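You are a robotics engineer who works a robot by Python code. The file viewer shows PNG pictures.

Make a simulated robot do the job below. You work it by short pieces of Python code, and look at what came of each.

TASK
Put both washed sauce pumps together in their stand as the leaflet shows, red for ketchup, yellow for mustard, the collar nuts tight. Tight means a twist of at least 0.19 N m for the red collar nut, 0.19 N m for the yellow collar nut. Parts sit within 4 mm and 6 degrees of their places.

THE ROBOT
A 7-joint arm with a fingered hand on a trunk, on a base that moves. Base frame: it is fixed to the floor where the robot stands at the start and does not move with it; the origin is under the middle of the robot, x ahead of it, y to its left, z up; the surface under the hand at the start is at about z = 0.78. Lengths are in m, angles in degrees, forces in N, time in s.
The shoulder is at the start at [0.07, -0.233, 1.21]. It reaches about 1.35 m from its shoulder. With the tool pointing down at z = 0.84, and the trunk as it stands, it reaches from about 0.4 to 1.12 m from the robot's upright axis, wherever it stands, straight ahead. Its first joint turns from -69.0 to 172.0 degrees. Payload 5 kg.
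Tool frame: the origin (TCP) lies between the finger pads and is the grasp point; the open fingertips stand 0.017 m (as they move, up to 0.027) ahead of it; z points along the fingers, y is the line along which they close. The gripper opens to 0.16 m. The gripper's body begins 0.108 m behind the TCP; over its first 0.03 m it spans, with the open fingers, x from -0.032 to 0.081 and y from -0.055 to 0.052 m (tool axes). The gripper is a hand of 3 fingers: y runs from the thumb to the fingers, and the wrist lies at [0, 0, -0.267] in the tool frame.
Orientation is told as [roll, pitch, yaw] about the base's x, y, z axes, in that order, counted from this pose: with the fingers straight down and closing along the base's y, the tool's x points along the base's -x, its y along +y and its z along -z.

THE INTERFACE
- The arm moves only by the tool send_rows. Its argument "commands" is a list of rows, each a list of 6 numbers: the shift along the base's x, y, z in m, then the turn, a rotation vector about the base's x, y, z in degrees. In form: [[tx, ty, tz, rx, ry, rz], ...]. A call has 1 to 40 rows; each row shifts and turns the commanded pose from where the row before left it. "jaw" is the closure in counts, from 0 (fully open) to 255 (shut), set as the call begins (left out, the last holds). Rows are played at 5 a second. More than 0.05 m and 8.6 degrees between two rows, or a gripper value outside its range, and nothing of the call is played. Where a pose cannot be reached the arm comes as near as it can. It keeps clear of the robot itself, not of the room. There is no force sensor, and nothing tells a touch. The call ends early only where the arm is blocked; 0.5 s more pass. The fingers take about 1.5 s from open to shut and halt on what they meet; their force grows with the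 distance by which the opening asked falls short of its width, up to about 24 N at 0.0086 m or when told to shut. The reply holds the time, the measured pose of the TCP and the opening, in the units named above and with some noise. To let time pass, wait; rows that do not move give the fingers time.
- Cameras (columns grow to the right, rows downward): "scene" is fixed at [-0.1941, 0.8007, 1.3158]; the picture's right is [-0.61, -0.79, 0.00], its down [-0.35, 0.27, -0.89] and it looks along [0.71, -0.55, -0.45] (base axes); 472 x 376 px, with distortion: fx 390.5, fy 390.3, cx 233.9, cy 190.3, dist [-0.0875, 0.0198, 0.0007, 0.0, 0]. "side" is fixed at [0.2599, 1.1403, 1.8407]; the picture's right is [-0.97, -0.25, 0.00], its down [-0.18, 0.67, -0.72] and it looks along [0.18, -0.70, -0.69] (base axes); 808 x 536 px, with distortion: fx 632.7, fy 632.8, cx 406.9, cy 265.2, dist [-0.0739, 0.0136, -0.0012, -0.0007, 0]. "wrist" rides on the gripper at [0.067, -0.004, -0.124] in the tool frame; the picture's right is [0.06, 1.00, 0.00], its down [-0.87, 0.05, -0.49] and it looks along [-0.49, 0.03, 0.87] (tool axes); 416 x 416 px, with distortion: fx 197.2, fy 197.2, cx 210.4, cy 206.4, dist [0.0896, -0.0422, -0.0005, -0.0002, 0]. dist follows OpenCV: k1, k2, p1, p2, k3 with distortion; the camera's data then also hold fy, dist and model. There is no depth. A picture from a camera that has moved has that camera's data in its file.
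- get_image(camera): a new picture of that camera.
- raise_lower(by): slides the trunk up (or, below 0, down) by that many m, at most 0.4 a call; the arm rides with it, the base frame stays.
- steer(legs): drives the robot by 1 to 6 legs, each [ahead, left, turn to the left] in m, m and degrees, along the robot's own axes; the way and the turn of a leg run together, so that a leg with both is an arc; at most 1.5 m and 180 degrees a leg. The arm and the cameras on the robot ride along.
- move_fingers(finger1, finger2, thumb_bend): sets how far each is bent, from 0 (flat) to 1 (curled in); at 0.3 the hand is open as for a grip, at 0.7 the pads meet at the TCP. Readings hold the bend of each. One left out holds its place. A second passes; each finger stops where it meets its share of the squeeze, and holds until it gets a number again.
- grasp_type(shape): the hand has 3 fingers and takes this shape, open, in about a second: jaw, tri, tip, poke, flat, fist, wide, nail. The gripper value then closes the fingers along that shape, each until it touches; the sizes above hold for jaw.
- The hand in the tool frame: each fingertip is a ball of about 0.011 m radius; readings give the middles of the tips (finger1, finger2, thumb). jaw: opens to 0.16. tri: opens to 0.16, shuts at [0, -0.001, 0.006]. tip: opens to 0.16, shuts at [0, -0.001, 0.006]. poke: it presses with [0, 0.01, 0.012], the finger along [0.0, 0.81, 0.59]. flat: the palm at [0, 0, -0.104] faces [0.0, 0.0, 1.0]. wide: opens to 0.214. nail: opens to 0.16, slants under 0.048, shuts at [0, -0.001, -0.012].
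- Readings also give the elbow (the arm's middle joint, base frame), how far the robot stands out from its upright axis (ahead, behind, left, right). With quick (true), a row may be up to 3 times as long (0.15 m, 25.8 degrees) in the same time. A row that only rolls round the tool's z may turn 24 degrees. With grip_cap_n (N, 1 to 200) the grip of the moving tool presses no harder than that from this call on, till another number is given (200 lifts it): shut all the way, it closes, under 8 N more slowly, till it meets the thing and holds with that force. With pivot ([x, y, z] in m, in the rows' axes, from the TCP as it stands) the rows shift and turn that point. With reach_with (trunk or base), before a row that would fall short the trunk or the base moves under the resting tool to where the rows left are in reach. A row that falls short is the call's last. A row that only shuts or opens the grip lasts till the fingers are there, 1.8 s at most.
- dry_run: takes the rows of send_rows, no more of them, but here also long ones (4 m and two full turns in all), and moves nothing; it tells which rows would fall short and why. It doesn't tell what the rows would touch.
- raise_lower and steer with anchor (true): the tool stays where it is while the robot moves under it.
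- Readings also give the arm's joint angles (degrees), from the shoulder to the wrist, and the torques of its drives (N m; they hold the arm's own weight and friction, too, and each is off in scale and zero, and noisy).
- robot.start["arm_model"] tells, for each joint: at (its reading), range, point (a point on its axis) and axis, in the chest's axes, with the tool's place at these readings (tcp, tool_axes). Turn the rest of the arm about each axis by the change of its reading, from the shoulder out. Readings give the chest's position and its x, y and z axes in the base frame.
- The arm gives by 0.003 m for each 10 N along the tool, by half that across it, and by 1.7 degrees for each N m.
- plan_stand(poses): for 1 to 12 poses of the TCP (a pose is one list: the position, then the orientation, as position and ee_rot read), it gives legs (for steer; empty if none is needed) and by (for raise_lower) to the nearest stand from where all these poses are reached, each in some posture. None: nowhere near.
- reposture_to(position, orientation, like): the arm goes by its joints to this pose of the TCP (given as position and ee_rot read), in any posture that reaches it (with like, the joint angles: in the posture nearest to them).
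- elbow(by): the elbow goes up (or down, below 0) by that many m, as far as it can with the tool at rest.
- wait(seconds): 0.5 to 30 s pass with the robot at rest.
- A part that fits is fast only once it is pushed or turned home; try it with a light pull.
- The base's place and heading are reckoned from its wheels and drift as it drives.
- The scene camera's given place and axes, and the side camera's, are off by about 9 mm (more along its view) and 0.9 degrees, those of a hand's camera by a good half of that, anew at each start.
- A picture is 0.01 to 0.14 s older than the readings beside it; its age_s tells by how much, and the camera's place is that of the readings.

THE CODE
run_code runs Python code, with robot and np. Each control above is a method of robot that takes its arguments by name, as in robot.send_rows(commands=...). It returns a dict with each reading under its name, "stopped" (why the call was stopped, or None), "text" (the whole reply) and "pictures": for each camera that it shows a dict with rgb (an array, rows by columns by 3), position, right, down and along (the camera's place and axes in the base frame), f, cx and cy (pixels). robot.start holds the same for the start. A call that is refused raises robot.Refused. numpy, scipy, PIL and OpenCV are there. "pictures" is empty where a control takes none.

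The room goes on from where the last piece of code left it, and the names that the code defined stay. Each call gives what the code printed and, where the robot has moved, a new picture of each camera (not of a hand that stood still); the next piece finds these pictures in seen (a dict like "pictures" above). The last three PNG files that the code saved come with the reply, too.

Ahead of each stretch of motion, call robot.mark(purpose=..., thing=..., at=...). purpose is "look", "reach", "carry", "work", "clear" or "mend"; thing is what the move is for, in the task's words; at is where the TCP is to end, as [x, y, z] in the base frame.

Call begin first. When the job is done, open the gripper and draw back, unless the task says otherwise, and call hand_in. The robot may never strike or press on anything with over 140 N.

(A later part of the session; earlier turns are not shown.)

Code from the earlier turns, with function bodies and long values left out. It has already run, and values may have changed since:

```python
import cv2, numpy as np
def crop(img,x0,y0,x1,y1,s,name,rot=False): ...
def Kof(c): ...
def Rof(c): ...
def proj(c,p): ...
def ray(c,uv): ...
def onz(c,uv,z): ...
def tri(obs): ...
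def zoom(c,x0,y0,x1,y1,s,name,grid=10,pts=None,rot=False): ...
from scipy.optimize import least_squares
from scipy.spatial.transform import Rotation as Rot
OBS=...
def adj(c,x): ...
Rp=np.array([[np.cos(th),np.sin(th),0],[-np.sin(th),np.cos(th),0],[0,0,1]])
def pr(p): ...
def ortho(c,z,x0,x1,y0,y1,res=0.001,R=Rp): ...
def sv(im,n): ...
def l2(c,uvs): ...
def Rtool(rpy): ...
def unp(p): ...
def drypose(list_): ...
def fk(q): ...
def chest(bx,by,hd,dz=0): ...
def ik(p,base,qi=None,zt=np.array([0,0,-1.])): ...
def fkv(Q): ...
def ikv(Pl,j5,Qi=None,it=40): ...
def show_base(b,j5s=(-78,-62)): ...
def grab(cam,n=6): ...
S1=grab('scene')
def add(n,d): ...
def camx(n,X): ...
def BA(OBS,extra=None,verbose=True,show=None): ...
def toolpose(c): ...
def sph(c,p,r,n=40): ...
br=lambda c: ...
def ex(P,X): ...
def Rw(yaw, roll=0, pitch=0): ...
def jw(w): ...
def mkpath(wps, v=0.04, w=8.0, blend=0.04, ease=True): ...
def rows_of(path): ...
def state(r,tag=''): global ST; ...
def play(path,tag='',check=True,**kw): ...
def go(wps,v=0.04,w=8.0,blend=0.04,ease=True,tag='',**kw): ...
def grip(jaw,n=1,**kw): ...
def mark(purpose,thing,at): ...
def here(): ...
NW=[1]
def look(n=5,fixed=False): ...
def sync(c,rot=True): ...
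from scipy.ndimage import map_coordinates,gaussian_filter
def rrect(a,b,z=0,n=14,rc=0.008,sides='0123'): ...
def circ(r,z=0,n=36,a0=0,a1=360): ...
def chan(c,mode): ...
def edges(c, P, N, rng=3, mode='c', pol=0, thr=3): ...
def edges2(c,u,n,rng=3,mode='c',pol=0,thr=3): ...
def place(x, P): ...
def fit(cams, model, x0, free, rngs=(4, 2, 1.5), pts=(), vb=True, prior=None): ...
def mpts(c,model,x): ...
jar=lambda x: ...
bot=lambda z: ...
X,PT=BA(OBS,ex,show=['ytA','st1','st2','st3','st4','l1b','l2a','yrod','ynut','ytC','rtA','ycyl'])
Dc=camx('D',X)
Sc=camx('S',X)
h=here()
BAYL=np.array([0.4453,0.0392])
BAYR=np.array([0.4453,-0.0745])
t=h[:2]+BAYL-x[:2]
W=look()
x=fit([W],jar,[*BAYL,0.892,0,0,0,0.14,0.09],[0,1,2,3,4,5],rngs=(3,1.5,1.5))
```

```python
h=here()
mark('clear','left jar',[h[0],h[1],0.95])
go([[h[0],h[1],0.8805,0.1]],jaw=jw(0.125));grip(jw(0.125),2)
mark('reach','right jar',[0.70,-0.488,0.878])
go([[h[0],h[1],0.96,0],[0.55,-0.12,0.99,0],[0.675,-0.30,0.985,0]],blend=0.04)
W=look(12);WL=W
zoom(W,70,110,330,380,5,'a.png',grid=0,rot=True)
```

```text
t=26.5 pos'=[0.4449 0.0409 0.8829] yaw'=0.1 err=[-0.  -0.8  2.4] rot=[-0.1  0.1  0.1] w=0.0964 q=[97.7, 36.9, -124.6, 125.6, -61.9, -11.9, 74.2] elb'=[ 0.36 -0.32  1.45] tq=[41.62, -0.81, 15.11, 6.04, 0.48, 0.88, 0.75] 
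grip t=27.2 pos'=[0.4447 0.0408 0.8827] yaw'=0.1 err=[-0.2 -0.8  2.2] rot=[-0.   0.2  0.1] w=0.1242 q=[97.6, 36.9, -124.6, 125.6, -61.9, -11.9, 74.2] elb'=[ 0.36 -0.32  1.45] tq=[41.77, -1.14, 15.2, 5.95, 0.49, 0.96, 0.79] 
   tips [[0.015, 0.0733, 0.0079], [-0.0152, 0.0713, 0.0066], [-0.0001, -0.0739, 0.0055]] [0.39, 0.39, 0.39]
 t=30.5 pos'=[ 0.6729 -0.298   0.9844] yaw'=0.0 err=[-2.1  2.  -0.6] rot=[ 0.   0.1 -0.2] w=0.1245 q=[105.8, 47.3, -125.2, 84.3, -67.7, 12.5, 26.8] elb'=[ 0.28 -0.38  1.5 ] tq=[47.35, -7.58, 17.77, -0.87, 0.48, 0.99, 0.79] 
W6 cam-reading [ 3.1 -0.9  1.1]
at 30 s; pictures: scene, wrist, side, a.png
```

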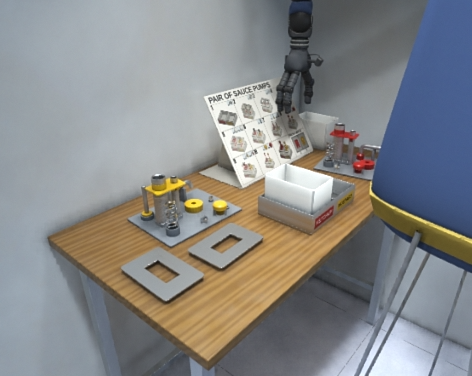

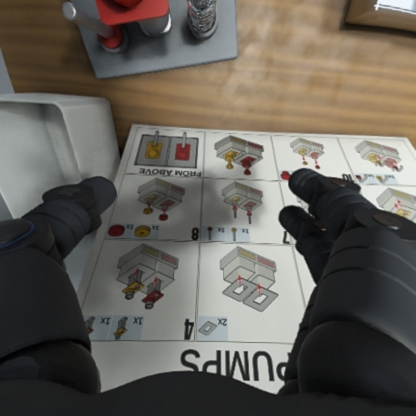

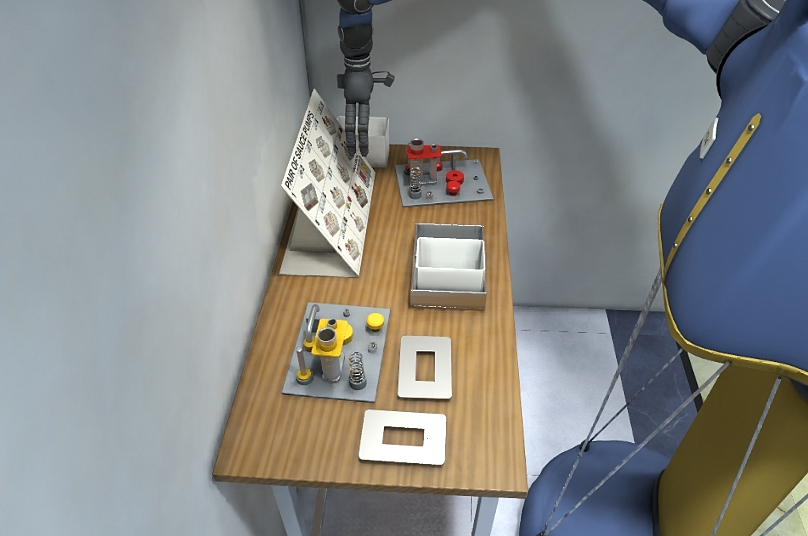

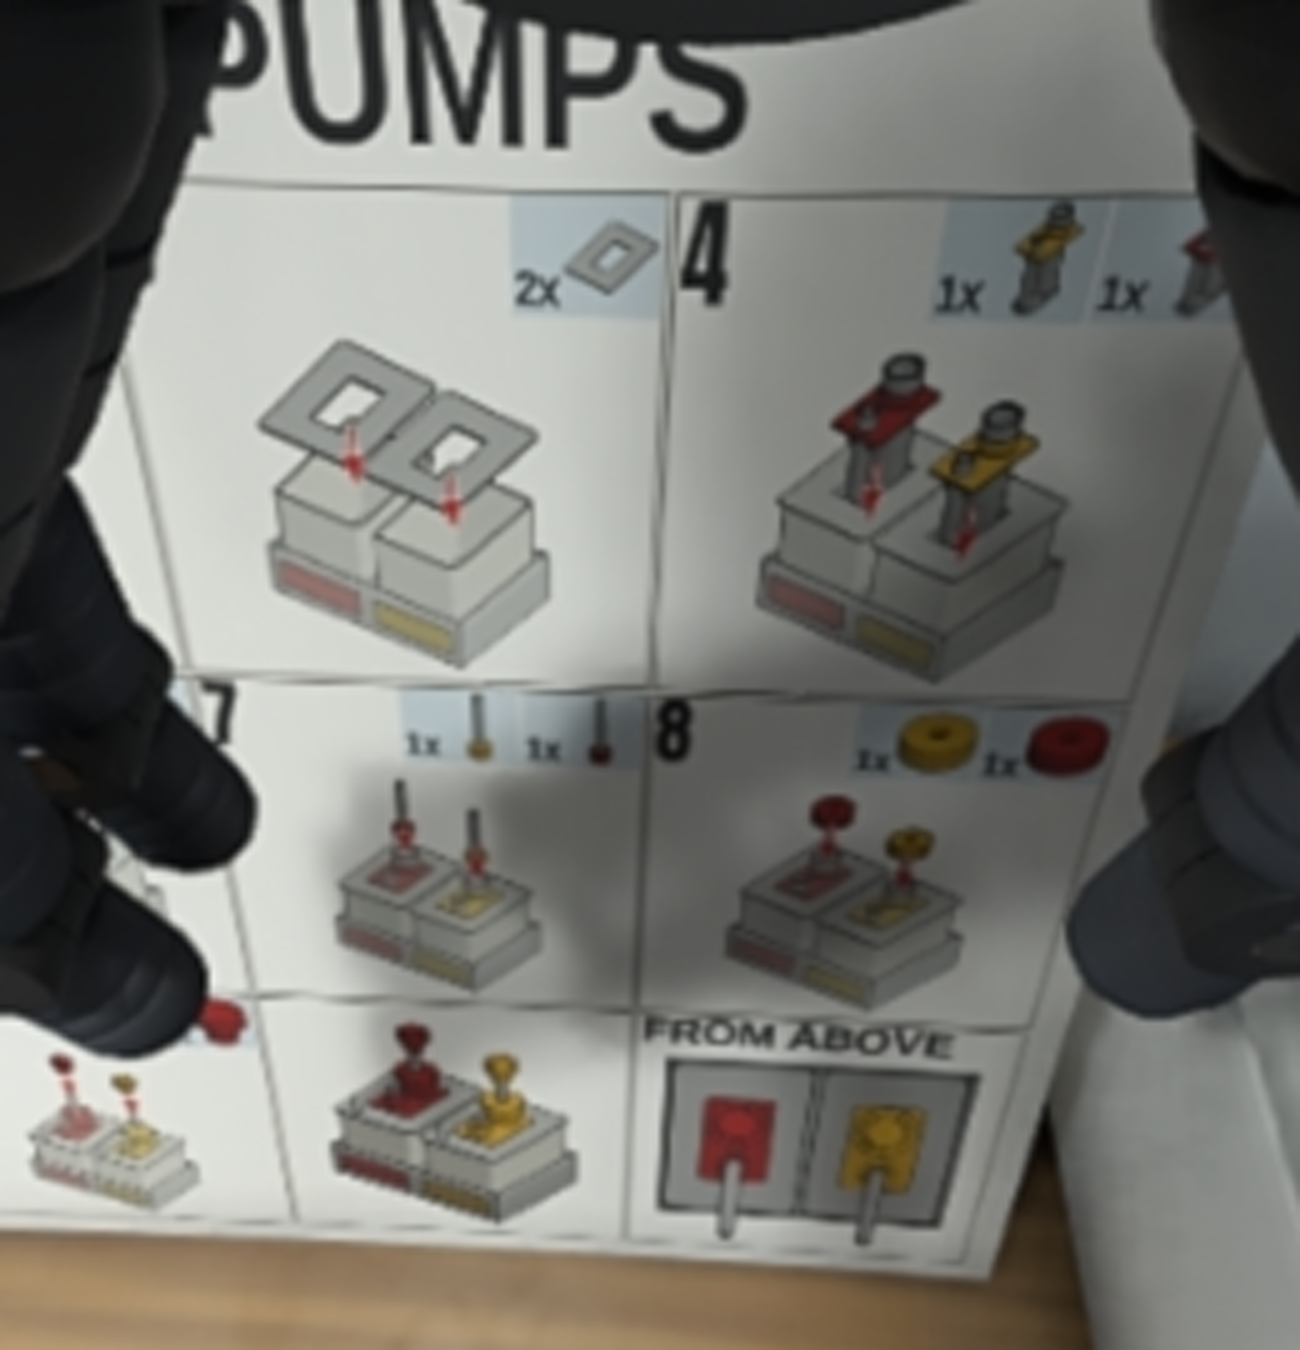

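```python
S6=grab('scene');D6=grab('side')
def withimg(c,g): c=dict(c);c['rgb']=g['rgb'];return c
pts=proj(W,[PT[k] for k in('rtA','rtC','lf2','st4','j2c','j2b','rbl')])
zoom(W,0,0,250,220,5,'a.png',pts=pts)
Dj=grab('side',3)
zoom(W,300,0,416,60,8,'b.png',pts=pts)
sv(np.hstack([ortho(c,0.8895,0.60,0.82,-0.57,-0.40,0.0004) for c in (withimg(Dc,seen['side']),withimg(Sc,S1),W)]),'c.png')
```

```text
at 30 s; pictures: a.png, b.png, c.png
```

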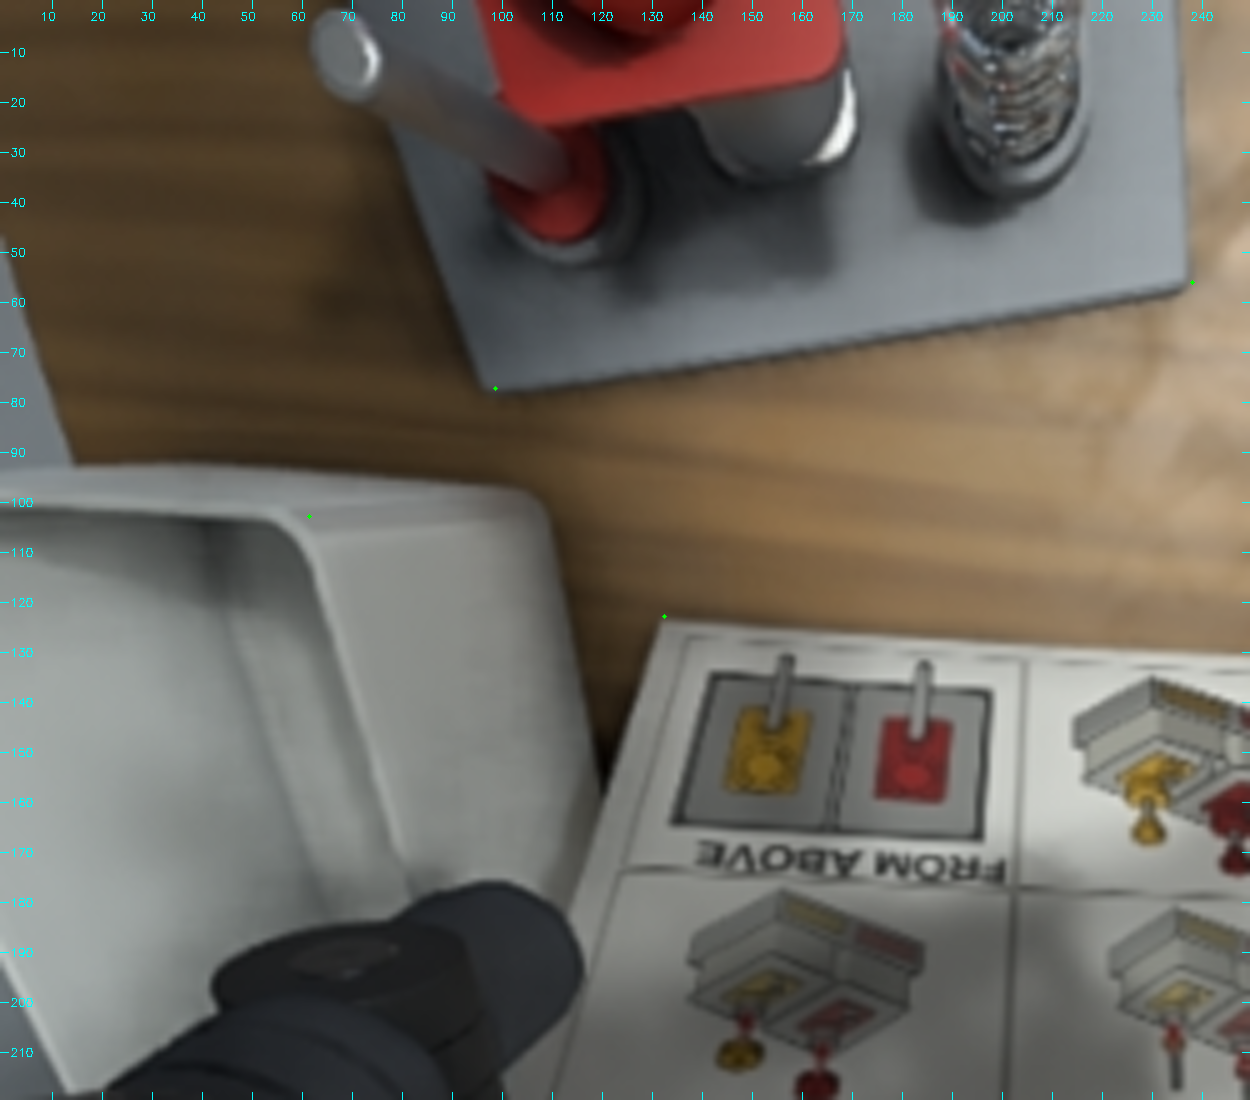

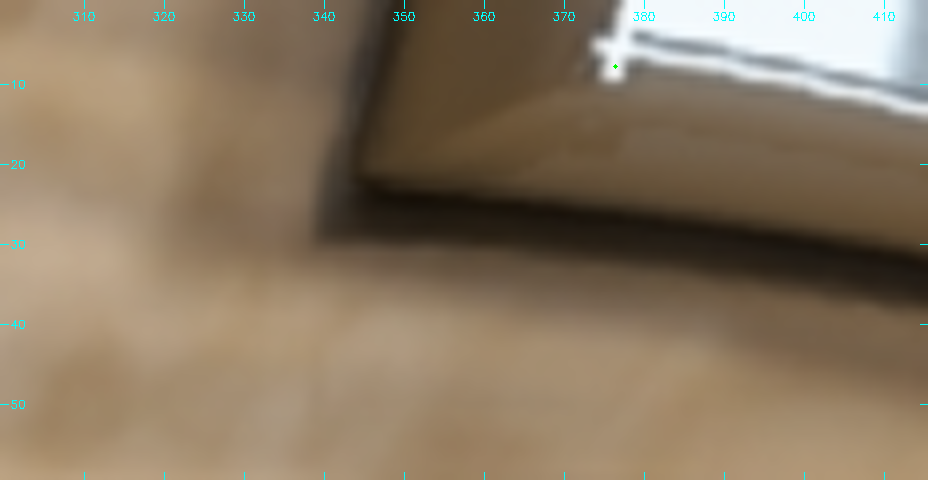

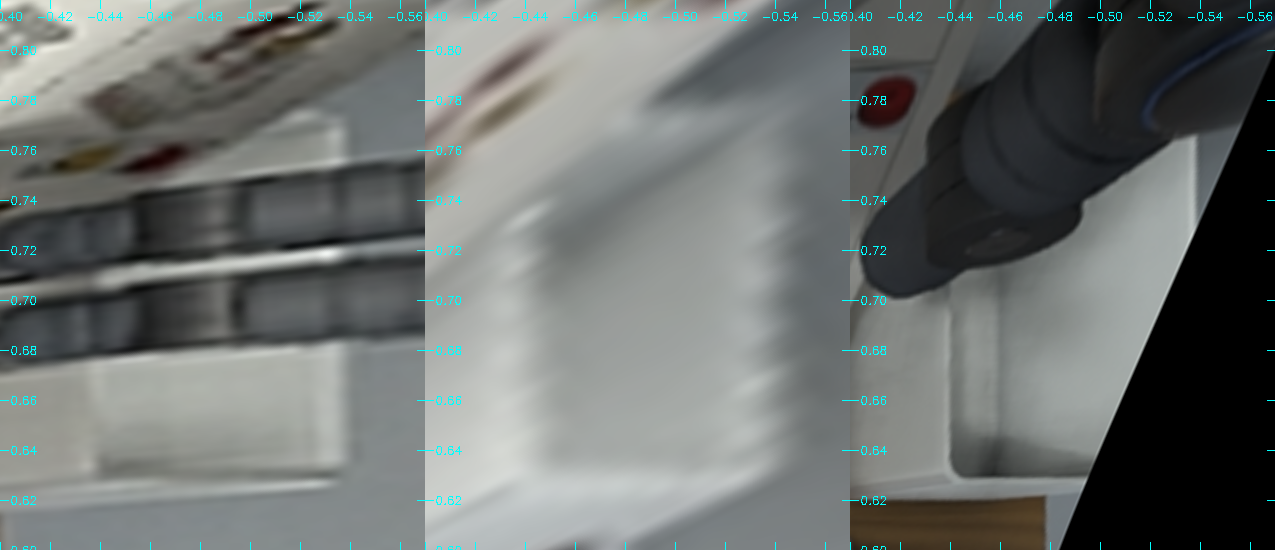

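```python
add('W6',{'rtA':(237.5,57),'rtC':(96.5,77.8),'lf2':(132.3,123.5),'st4':(376,7)})
r=robot.grasp_type(shape='wide');print(r['grip_width'],r['fingertips'])
sync(W,False)
r=go([[0.695,-0.47,0.975,70],[0.701,-0.487,0.935,90]],jaw=40);print(r['fingertips'])
W=look()
sv(ortho(W,0.8895,0.60,0.82,-0.57,-0.40,0.00025),'a.png')
zoom(W,0,0,416,416,3,'b.png',grid=20,pts=proj(W,list(PT.values())))
```

```text
0.2104 [[0.0151, 0.1169, -0.011], [-0.0142, 0.118, -0.0108], [0.0, -0.1186, -0.0148]]
 t=34.5 pos'=[ 0.7009 -0.4895  0.935 ] yaw'=90.0 err=[-0.1 -2.5  0. ] rot=[-0.  -0.1 -0.2] w=0.1822 q=[97.5, 45.6, -126.1, 55.9, -66.4, 20.7, -86.2] elb'=[ 0.3  -0.38  1.44] tq=[50.31, -4.89, 13.99, -2.63, 0.42, 0.84, 0.82] 
[[0.0153, 0.1006, -0.0001], [-0.0146, 0.1008, 0.0], [-0.0003, -0.1022, -0.0022]]
W7 cam-reading [0.3 1.6 1. ]
at 34 s; pictures: scene, wrist, side, a.png, b.png
```

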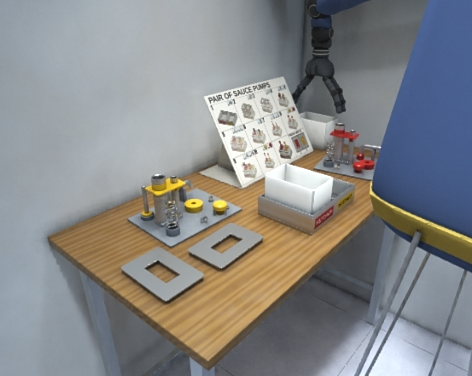

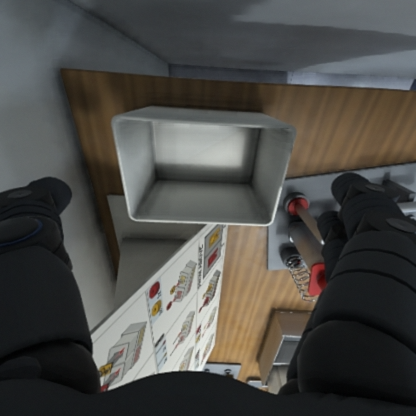

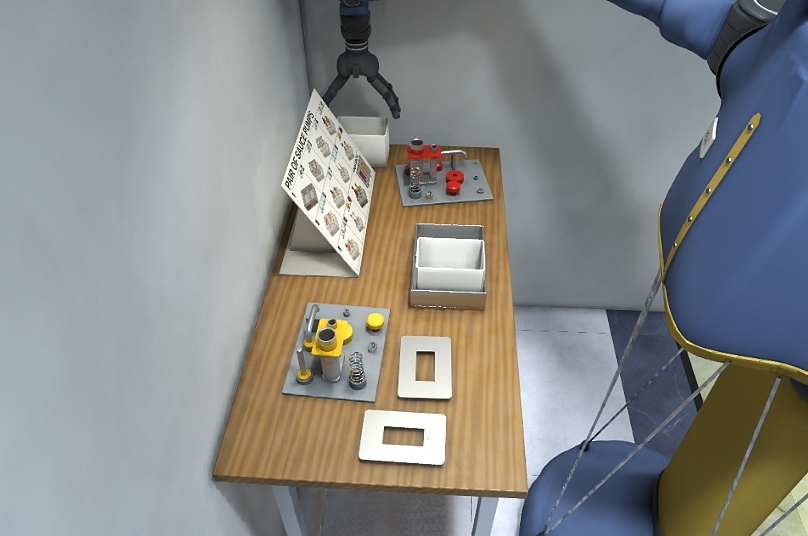

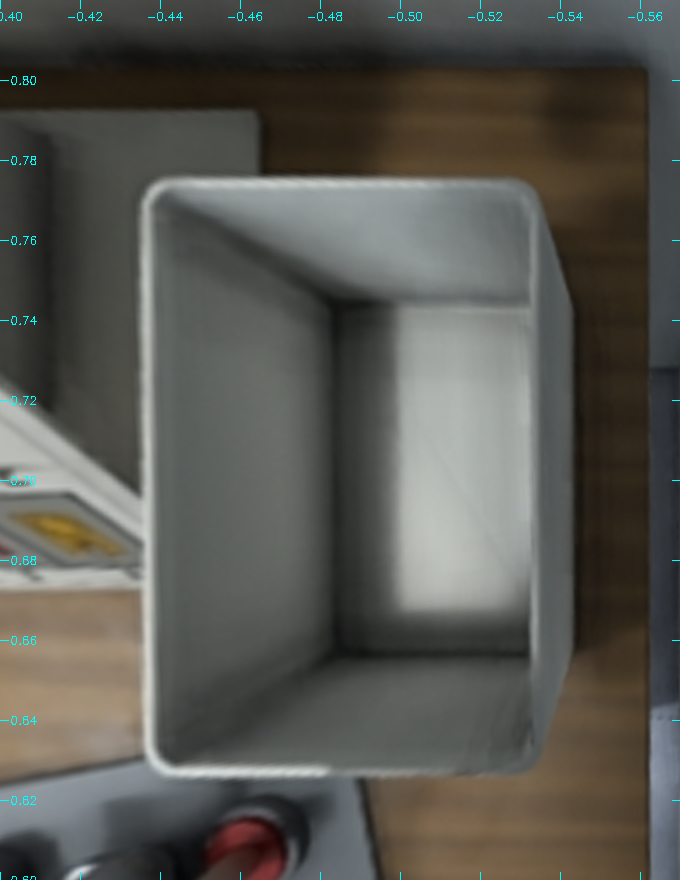

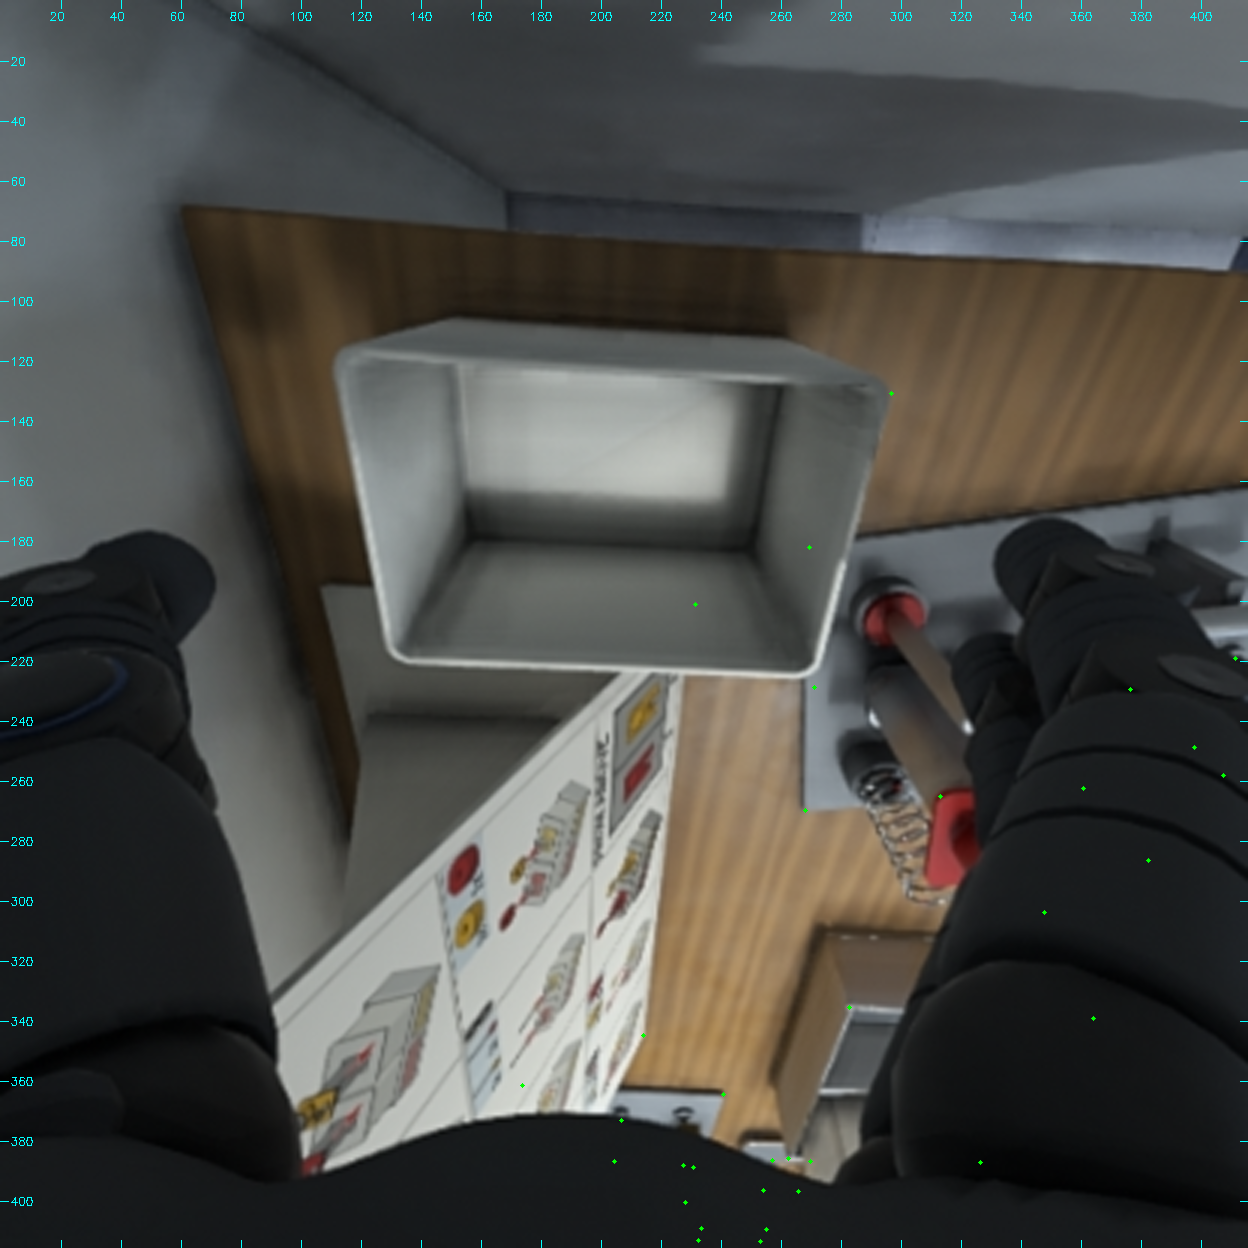

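```python
add('W7',{'rtA':(267.7,269.5),'st4':(282.5,335.3),'ytA':(240.5,363.5),'lf1':(214,345)})
sync(W)
go([[0.7008,-0.4855,0.874,90]],v=0.025)
r=grip(255,grip_cap_n=20)
mark('carry','right jar',[*BAYR,0.881])
go([[0.7008,-0.4865,0.92,90]],v=0.02)
W=look()
```

```text
t=36.0 pos'=[ 0.7   -0.486  0.874] yaw'=90.0 err=[-0.8 -0.5  0. ] rot=[ 0.1 -0.  -0.2] w=0.1822 q=[92.0, 44.7, -123.2, 53.1, -64.2, 19.3, -86.8] elb'=[ 0.31 -0.37  1.4 ] tq=[51.42, -0.13, 13.87, -2.16, 0.47, 0.94, 0.84] 
grip t=38.3 pos'=[ 0.7003 -0.4859  0.8743] yaw'=90.0 err=[-0.5 -0.4  0.3] rot=[ 0.1 -0.2 -0.2] w=0.1532 q=[92.0, 44.9, -123.1, 53.3, -64.1, 19.2, -86.8] elb'=[ 0.3  -0.37  1.4 ] tq=[50.13, -0.09, 13.1, -2.39, 0.13, 0.86, 0.82] 
   tips [[0.0148, 0.0842, 0.0077], [-0.015, 0.0834, 0.0071], [-0.0002, -0.0875, 0.0057]] [0.33, 0.33, 0.31]
 t=39.7 pos'=[ 0.7009 -0.4871  0.9205] yaw'=90.0 err=[ 0.1 -0.6  0.5] rot=[ 0.1 -0.1 -0.2] w=0.1536 q=[95.7, 46.0, -123.0, 55.5, -67.4, 18.9, -87.1] elb'=[ 0.3  -0.38  1.42] tq=[51.62, -3.54, 14.17, -2.12, 0.35, 0.93, 0.74] 
W8 cam-reading [ 0.4  0.2 -0.4]
at 40 s; pictures: scene, wrist, side
```

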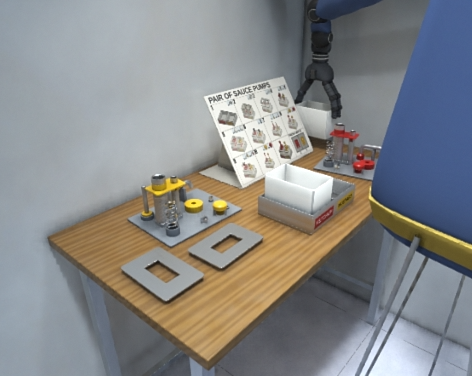

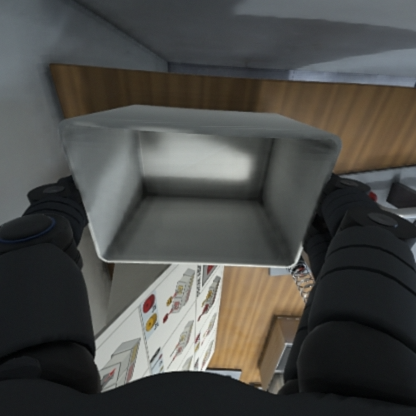

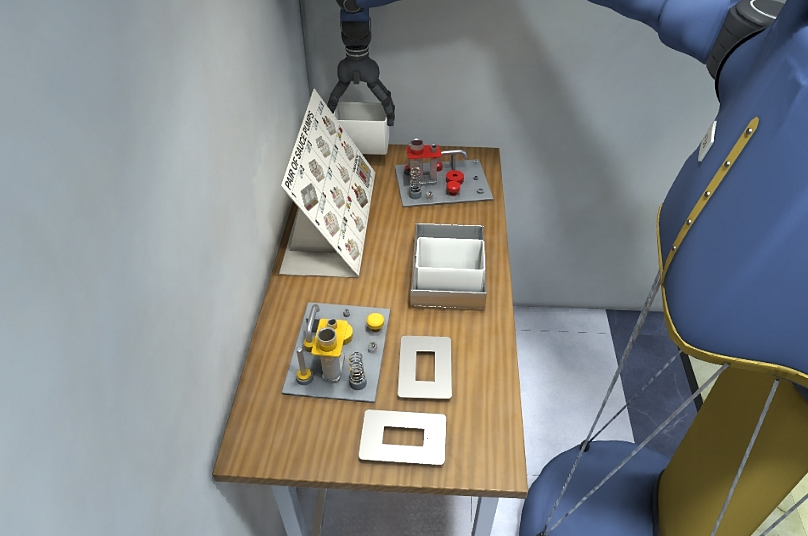

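```python
X,PT=BA(OBS,ex,show=['st1','st2','st3','st4','rtA','rcyl'])
Dc=camx('D',X);Sc=camx('S',X);W=camx('W8',X)
x=fit([W],jar,[0.7025,-0.4865,0.936,0,0,0],[0,1,2,3,4,5]);print(pr(W['tool'][0]))
zoom(W,40,80,370,300,3,'b.png',pts=mpts(W,jar,x))
off=x[:2]-pr(W['tool'][0])[:2];assert np.abs(off).max()<0.005
t=BAYR-off
go([[0.695,-0.4865,1.04,90],[0.57,-0.43,1.055,90],[t[0],t[1]-0.06,1.035,90],[t[0],t[1]-0.001,0.99,90],[t[0],t[1]-0.001,0.955,90]],blend=0.06)
W=look()
zoom(W,0,0,416,416,3,'a.png',grid=20,pts=proj(W,list(PT.values())))
```

```text
cost 34.20957349290615
[[ 2.46 -5.15 -2.86  0.04  0.16  0.16]
 [-1.86  5.24 -4.23  0.02  0.61 -0.52]
 [ 6.13  1.22 -1.84  0.63 -0.05 -0.3 ]] [-0.0012  0.0027 -0.0023]
sd HE [0.73 0.6  0.8  0.1  0.13 0.09]
rtA [ 0.5696 -0.2613  0.7862] D(-0.1, 0.3) S(-0.4, -0.2) W0(0.2, -0.1) W4(-0.1, 0.5) W6(-0.1, -0.5) W7(-0.1, -0.2)
st1 [0.5287 0.0971 0.8361] D(-0.0, 0.1) S(0.1, -0.1)
st2 [0.3624 0.0959 0.8361] D(0.2, 0.6) S(-0.2, -0.4) W4(-0.1, -0.0)
st3 [ 0.3629 -0.1323  0.836 ] D(-0.1, -0.4) S(-0.1, -0.0) W4(0.1, -0.1)
st4 [ 0.5279 -0.1329  0.8361] D(0.6, -0.1) S(-0.0, 0.0) W0(-0.0, -0.1) W6(0.0, 0.4) W7(0.2, -0.0)
rcyl [ 0.5382 -0.3622  0.9225] D(-0.1, -0.0) S(0.1, 0.3)
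fit [ 0.6993 -0.486   0.9343 -1.0429 -1.5781 -2.3666] med 0.39 n 40 in 29
[ 0.7011 -0.487   0.9203]
 t=44.6 pos'=[ 0.4451 -0.0764  0.9558] yaw'=90.0 err=[-2.   0.2  0.8] rot=[ 0.1 -0.  -0.2] w=0.1522 q=[103.5, 52.5, -120.4, 127.0, -69.6, -5.1, -27.9] elb'=[ 0.24 -0.41  1.47] tq=[37.37, -4.57, 17.19, 4.81, 0.39, 0.86, 0.72] 
W9 cam-reading [ 1.2  1.5 -0.8]
at 45 s; pictures: scene, wrist, side, b.png, a.png
```

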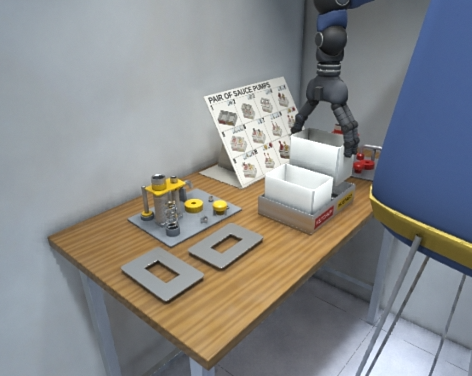

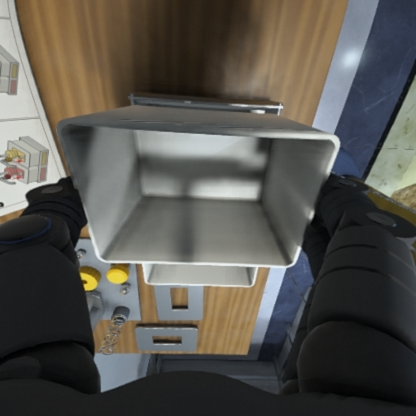

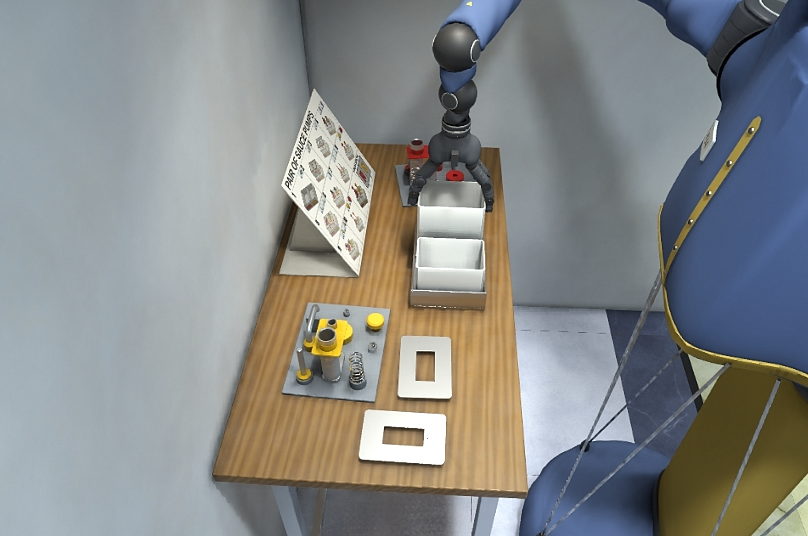

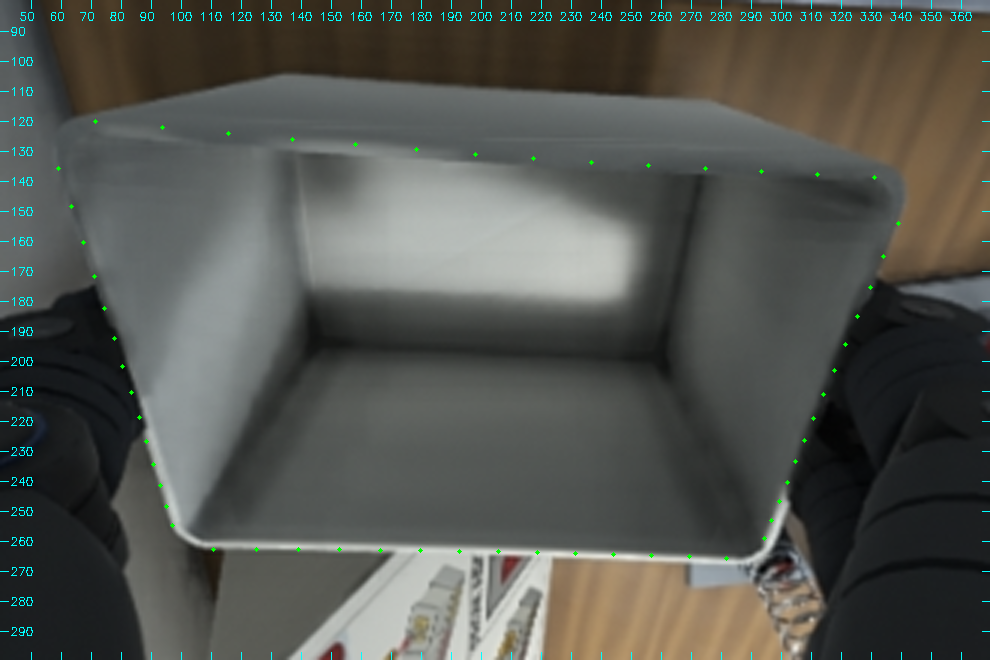

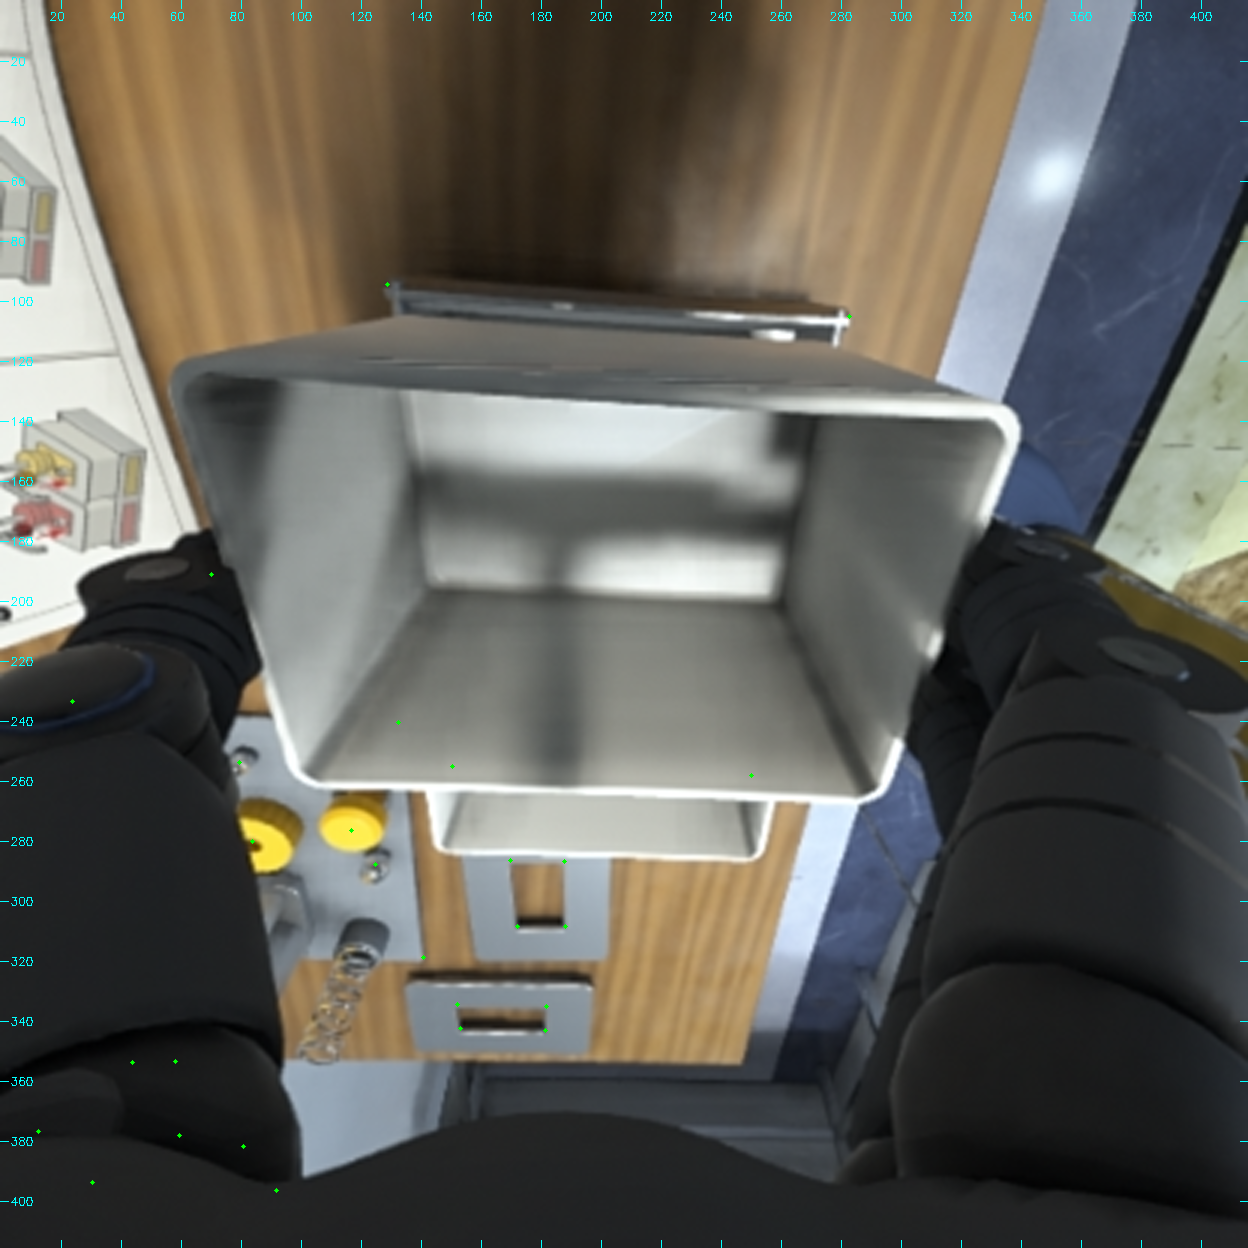

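```python
jar2=lambda x:[(*rrect(0.15,0.1,sides='012'),'c',0),(*rrect(0.145,0.095,sides='3'),'c',0),(*rrect(x[6],x[7],-0.105,sides='3'),'c',0)]
tp=pr(W['tool'][0]);print(tp)
x=fit([W],jar2,[tp[0],tp[1],tp[2]+0.015,0,0,0,0.148,0.098],[0,1,2,3,4,5,7],rngs=(4,2,1.5,1))
print('bottom',pr(place(x,np.array([0,0,-0.105]))[0]))
zoom(W,40,80,370,300,4,'a.png',pts=mpts(W,jar2,x))
Dn=withimg(Dc,grab('side'));Sn=withimg(Sc,grab('scene'))
both=lambda x:[(*rrect(0.15,0.1),'c',0),(*rrect(0.148,0.098,-0.105),'c',0)]
sv(np.hstack([zoom(Dn,400,170,500,315,6,None,pts=mpts(Dn,both,x)),zoom(Sn,255,105,365,250,6,None,pts=mpts(Sn,both,x))]),'b.png')
print(pr(onz(W,[(131,95.5),(280.5,105.5)],0.836)))
```

```text
[ 0.4457 -0.0756  0.9554]
fit [ 0.446  -0.0758  0.9704 -0.0109 -0.2071 -0.3569  0.148   0.1004] med 0.13 n 61 in 60
bottom [ 0.4467 -0.0762  0.8654]
[[ 0.5258 -0.1321  0.836 ]
 [ 0.3651 -0.1319  0.836 ]]
at 45 s; pictures: a.png, b.png
```

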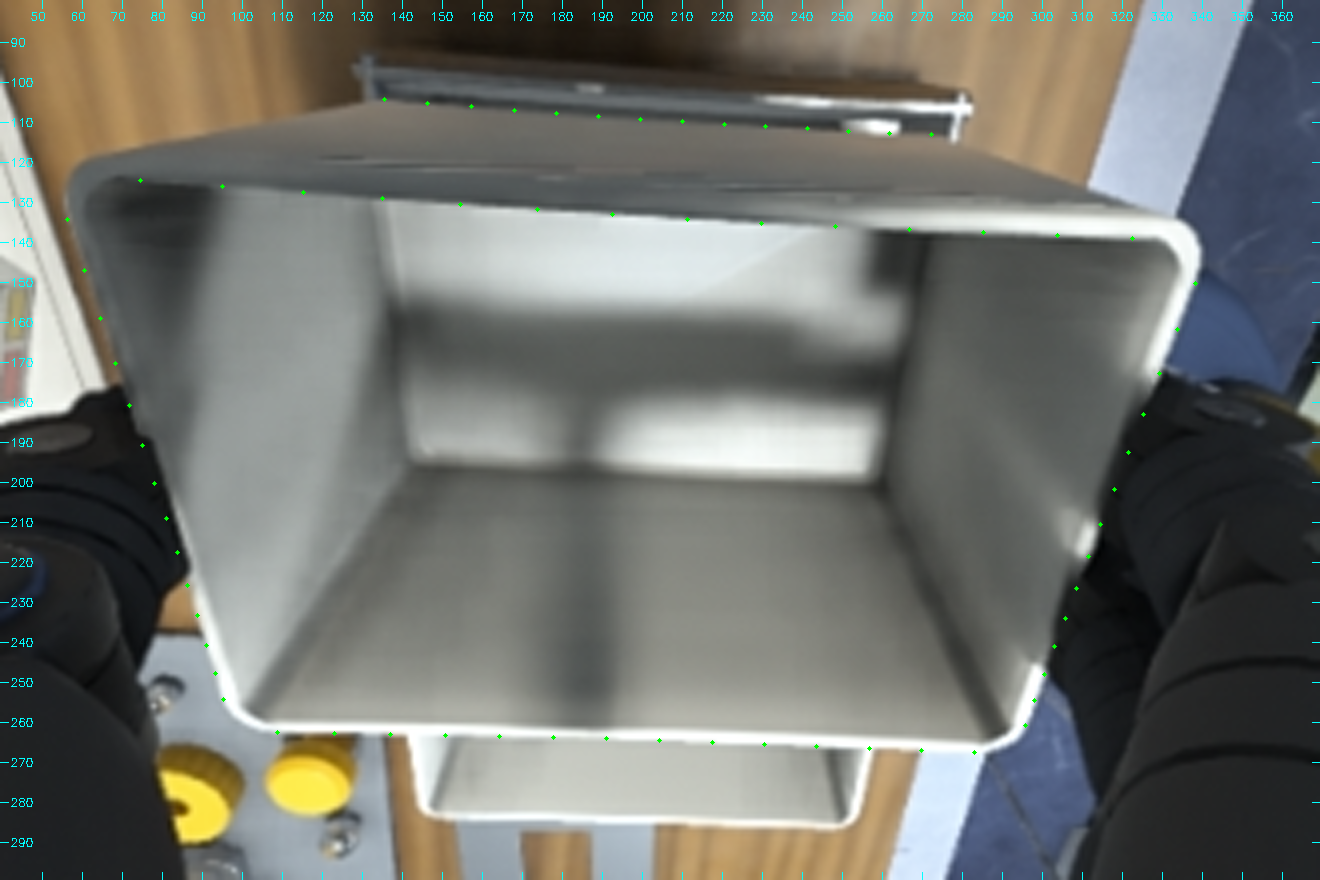

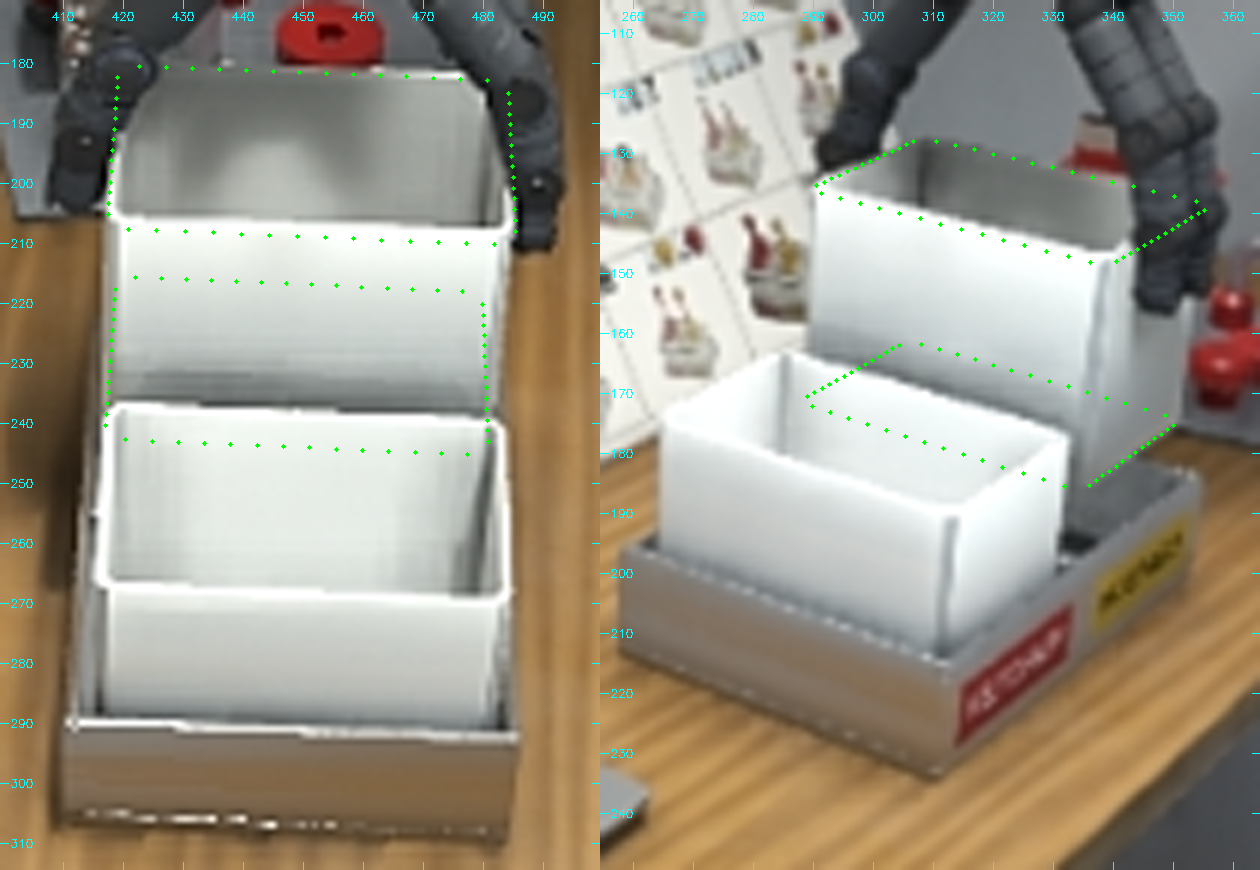

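```python
add('W9',{'ynut':(84.5,281),'l1a':(169.7,286.8),'l1b':(188,287),'l1c':(188.3,309.3),'l1d':(171.7,309),'l2a':(152,335.3),'l2b':(181.8,335.6),'ytB':(140.7,319.5)})
sync(W);h=here();t=h[:2]+np.array([0.4454,-0.0748])-np.array([0.4463,-0.076])
go([[*t,0.94,90],[*t,0.886,90]],v=0.015,blend=0.01)
go([[*t,0.8795,90]],v=0.004)
```

```text
t=46.6 pos'=[ 0.4459 -0.0752  0.8859] yaw'=90.0 err=[ 1.  -0.8 -0.1] rot=[ 0.1  0.1 -0.2] w=0.1537 q=[98.3, 50.9, -122.7, 123.9, -65.2, -9.9, -30.0] elb'=[ 0.26 -0.41  1.43] tq=[38.95, -3.59, 17.72, 5.12, 0.54, 0.8, 0.84] 
 t=47.6 pos'=[ 0.4457 -0.0752  0.882 ] yaw'=90.0 err=[ 0.9 -0.7  2.5] rot=[-0.  -0.1 -0.2] w=0.154 q=[98.0, 51.0, -122.7, 123.7, -64.9, -10.3, -30.3] elb'=[ 0.26 -0.4   1.43] tq=[35.18, -3.05, 14.88, 4.04, 1.08, 0.38, 0.69]
at 48 s; pictures: scene, wrist, side
```

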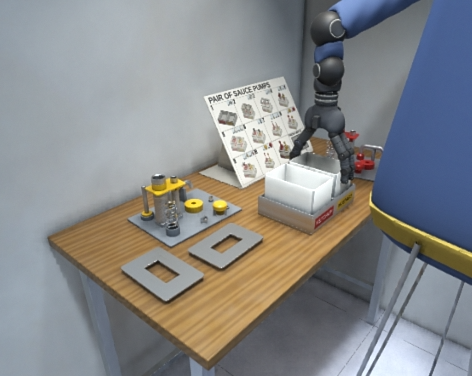

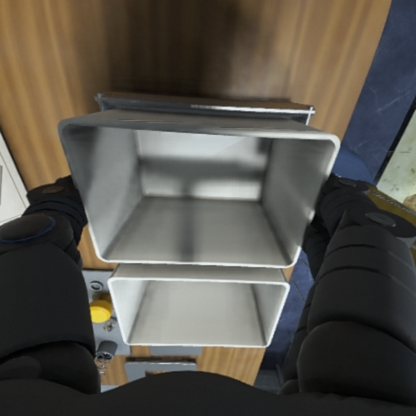

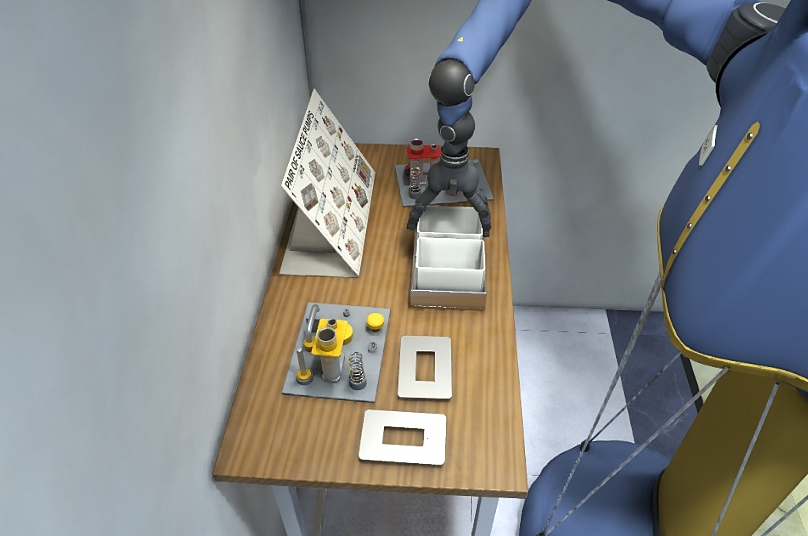

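```python
h=here()
mark('clear','right jar',[h[0],h[1],0.96])
go([[h[0],h[1],0.882,90]],jaw=36);grip(36,2)
go([[h[0],h[1]+0.005,0.93,90],[h[0]+0.005,-0.02,0.965,90]],blend=0.03)
Wa=look();na='W%d'%NW[0]
mark('reach','far lid',[0.5245,0.436,0.80])
go([[0.49,0.30,0.96,90],[0.5245,0.436,0.90,89],[0.5245,0.436,0.85,89]],blend=0.06)
W=look()
sv(ortho(Wa,0.8965,0.34,0.55,-0.16,0.12,0.00025),'a.png')
sv(ortho(W,0.7916,0.42,0.63,0.35,0.52,0.0002),'b.png')
zoom(W,0,0,416,416,3,'c.png',grid=20,pts=proj(W,list(PT.values())))
```

```text
t=48.3 pos'=[ 0.4462 -0.0754  0.8816] yaw'=90.0 err=[ 1.3 -0.9 -0.4] rot=[ 0.   0.  -0.2] w=0.1568 q=[98.0, 51.0, -122.7, 123.7, -64.9, -10.3, -30.3] elb'=[ 0.26 -0.4   1.43] tq=[36.87, -3.34, 15.52, 4.72, 0.44, 0.72, 0.83] 
grip t=49.0 pos'=[ 0.4453 -0.0765  0.8807] yaw'=90.0 err=[ 0.5 -2.1 -1.3] rot=[ 0.2  0.1 -0.2] w=0.185 q=[97.9, 50.9, -122.8, 123.7, -64.9, -10.3, -30.3] elb'=[ 0.26 -0.41  1.43] tq=[37.96, -2.43, 15.92, 5.67, 0.46, 0.98, 0.74] 
   tips [[0.0148, 0.1024, -0.0013], [-0.0147, 0.102, -0.0007], [0.0, -0.1046, -0.0028]] [0.21, 0.21, 0.13]
 t=50.6 pos'=[ 0.4512 -0.0211  0.964 ] yaw'=90.0 err=[ 1.3 -1.1 -1. ] rot=[ 0.2  0.1 -0.2] w=0.185 q=[102.8, 46.6, -118.4, 128.1, -69.8, -4.7, -20.8] elb'=[ 0.29 -0.38  1.48] tq=[38.8, -4.38, 16.67, 4.37, 0.48, 1.04, 0.71] 
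W10 cam-reading [0.  1.4 0.4]
 t=54.0 pos'=[0.5238 0.4351 0.8521] yaw'=89.0 err=[-0.7 -0.9  2.1] rot=[0.2 0.2 0.3] w=0.185 q=[89.7, -3.9, -113.4, 98.8, -66.9, -3.9, 3.1] elb'=[0.52 0.05 1.38] tq=[47.23, 0.52, 17.97, 3.81, 0.57, 0.89, 0.79] 
W11 cam-reading [ 0.2  1.9 -0.8]
Traceback (most recent call last):
  File "code29", line 12, in <module>
    zoom(W,0,0,416,416,3,'c.png',grid=20,pts=proj(W,list(PT.values())))
    ~~~~^^^^^^^^^^^^^^^^^^^^^^^^^^^^^^^^^^^^^^^^^^^^^^^^^^^^^^^^^^^^^^^
  File "code2", line 38, in zoom
    cv2.circle(z,(int(round((u-x0+.5)*s-.5)),int(round((v-y0+.5)*s-.5))),2,(0,255,0),-1)
    ~~~~~~~~~~^^^^^^^^^^^^^^^^^^^^^^^^^^^^^^^^^^^^^^^^^^^^^^^^^^^^^^^^^^^^^^^^^^^^^^^^^^
cv2.error: OpenCV(4.12.0) :-1: error: (-5:Bad argument) in function 'circle'
> Overload resolution failed:
>  - Can't parse 'center'. Sequence item with index 0 has a wrong type
>  - Can't parse 'center'. Sequence item with index 0 has a wrong type
at 54 s; pictures: scene, wrist, side, a.png, b.png
```

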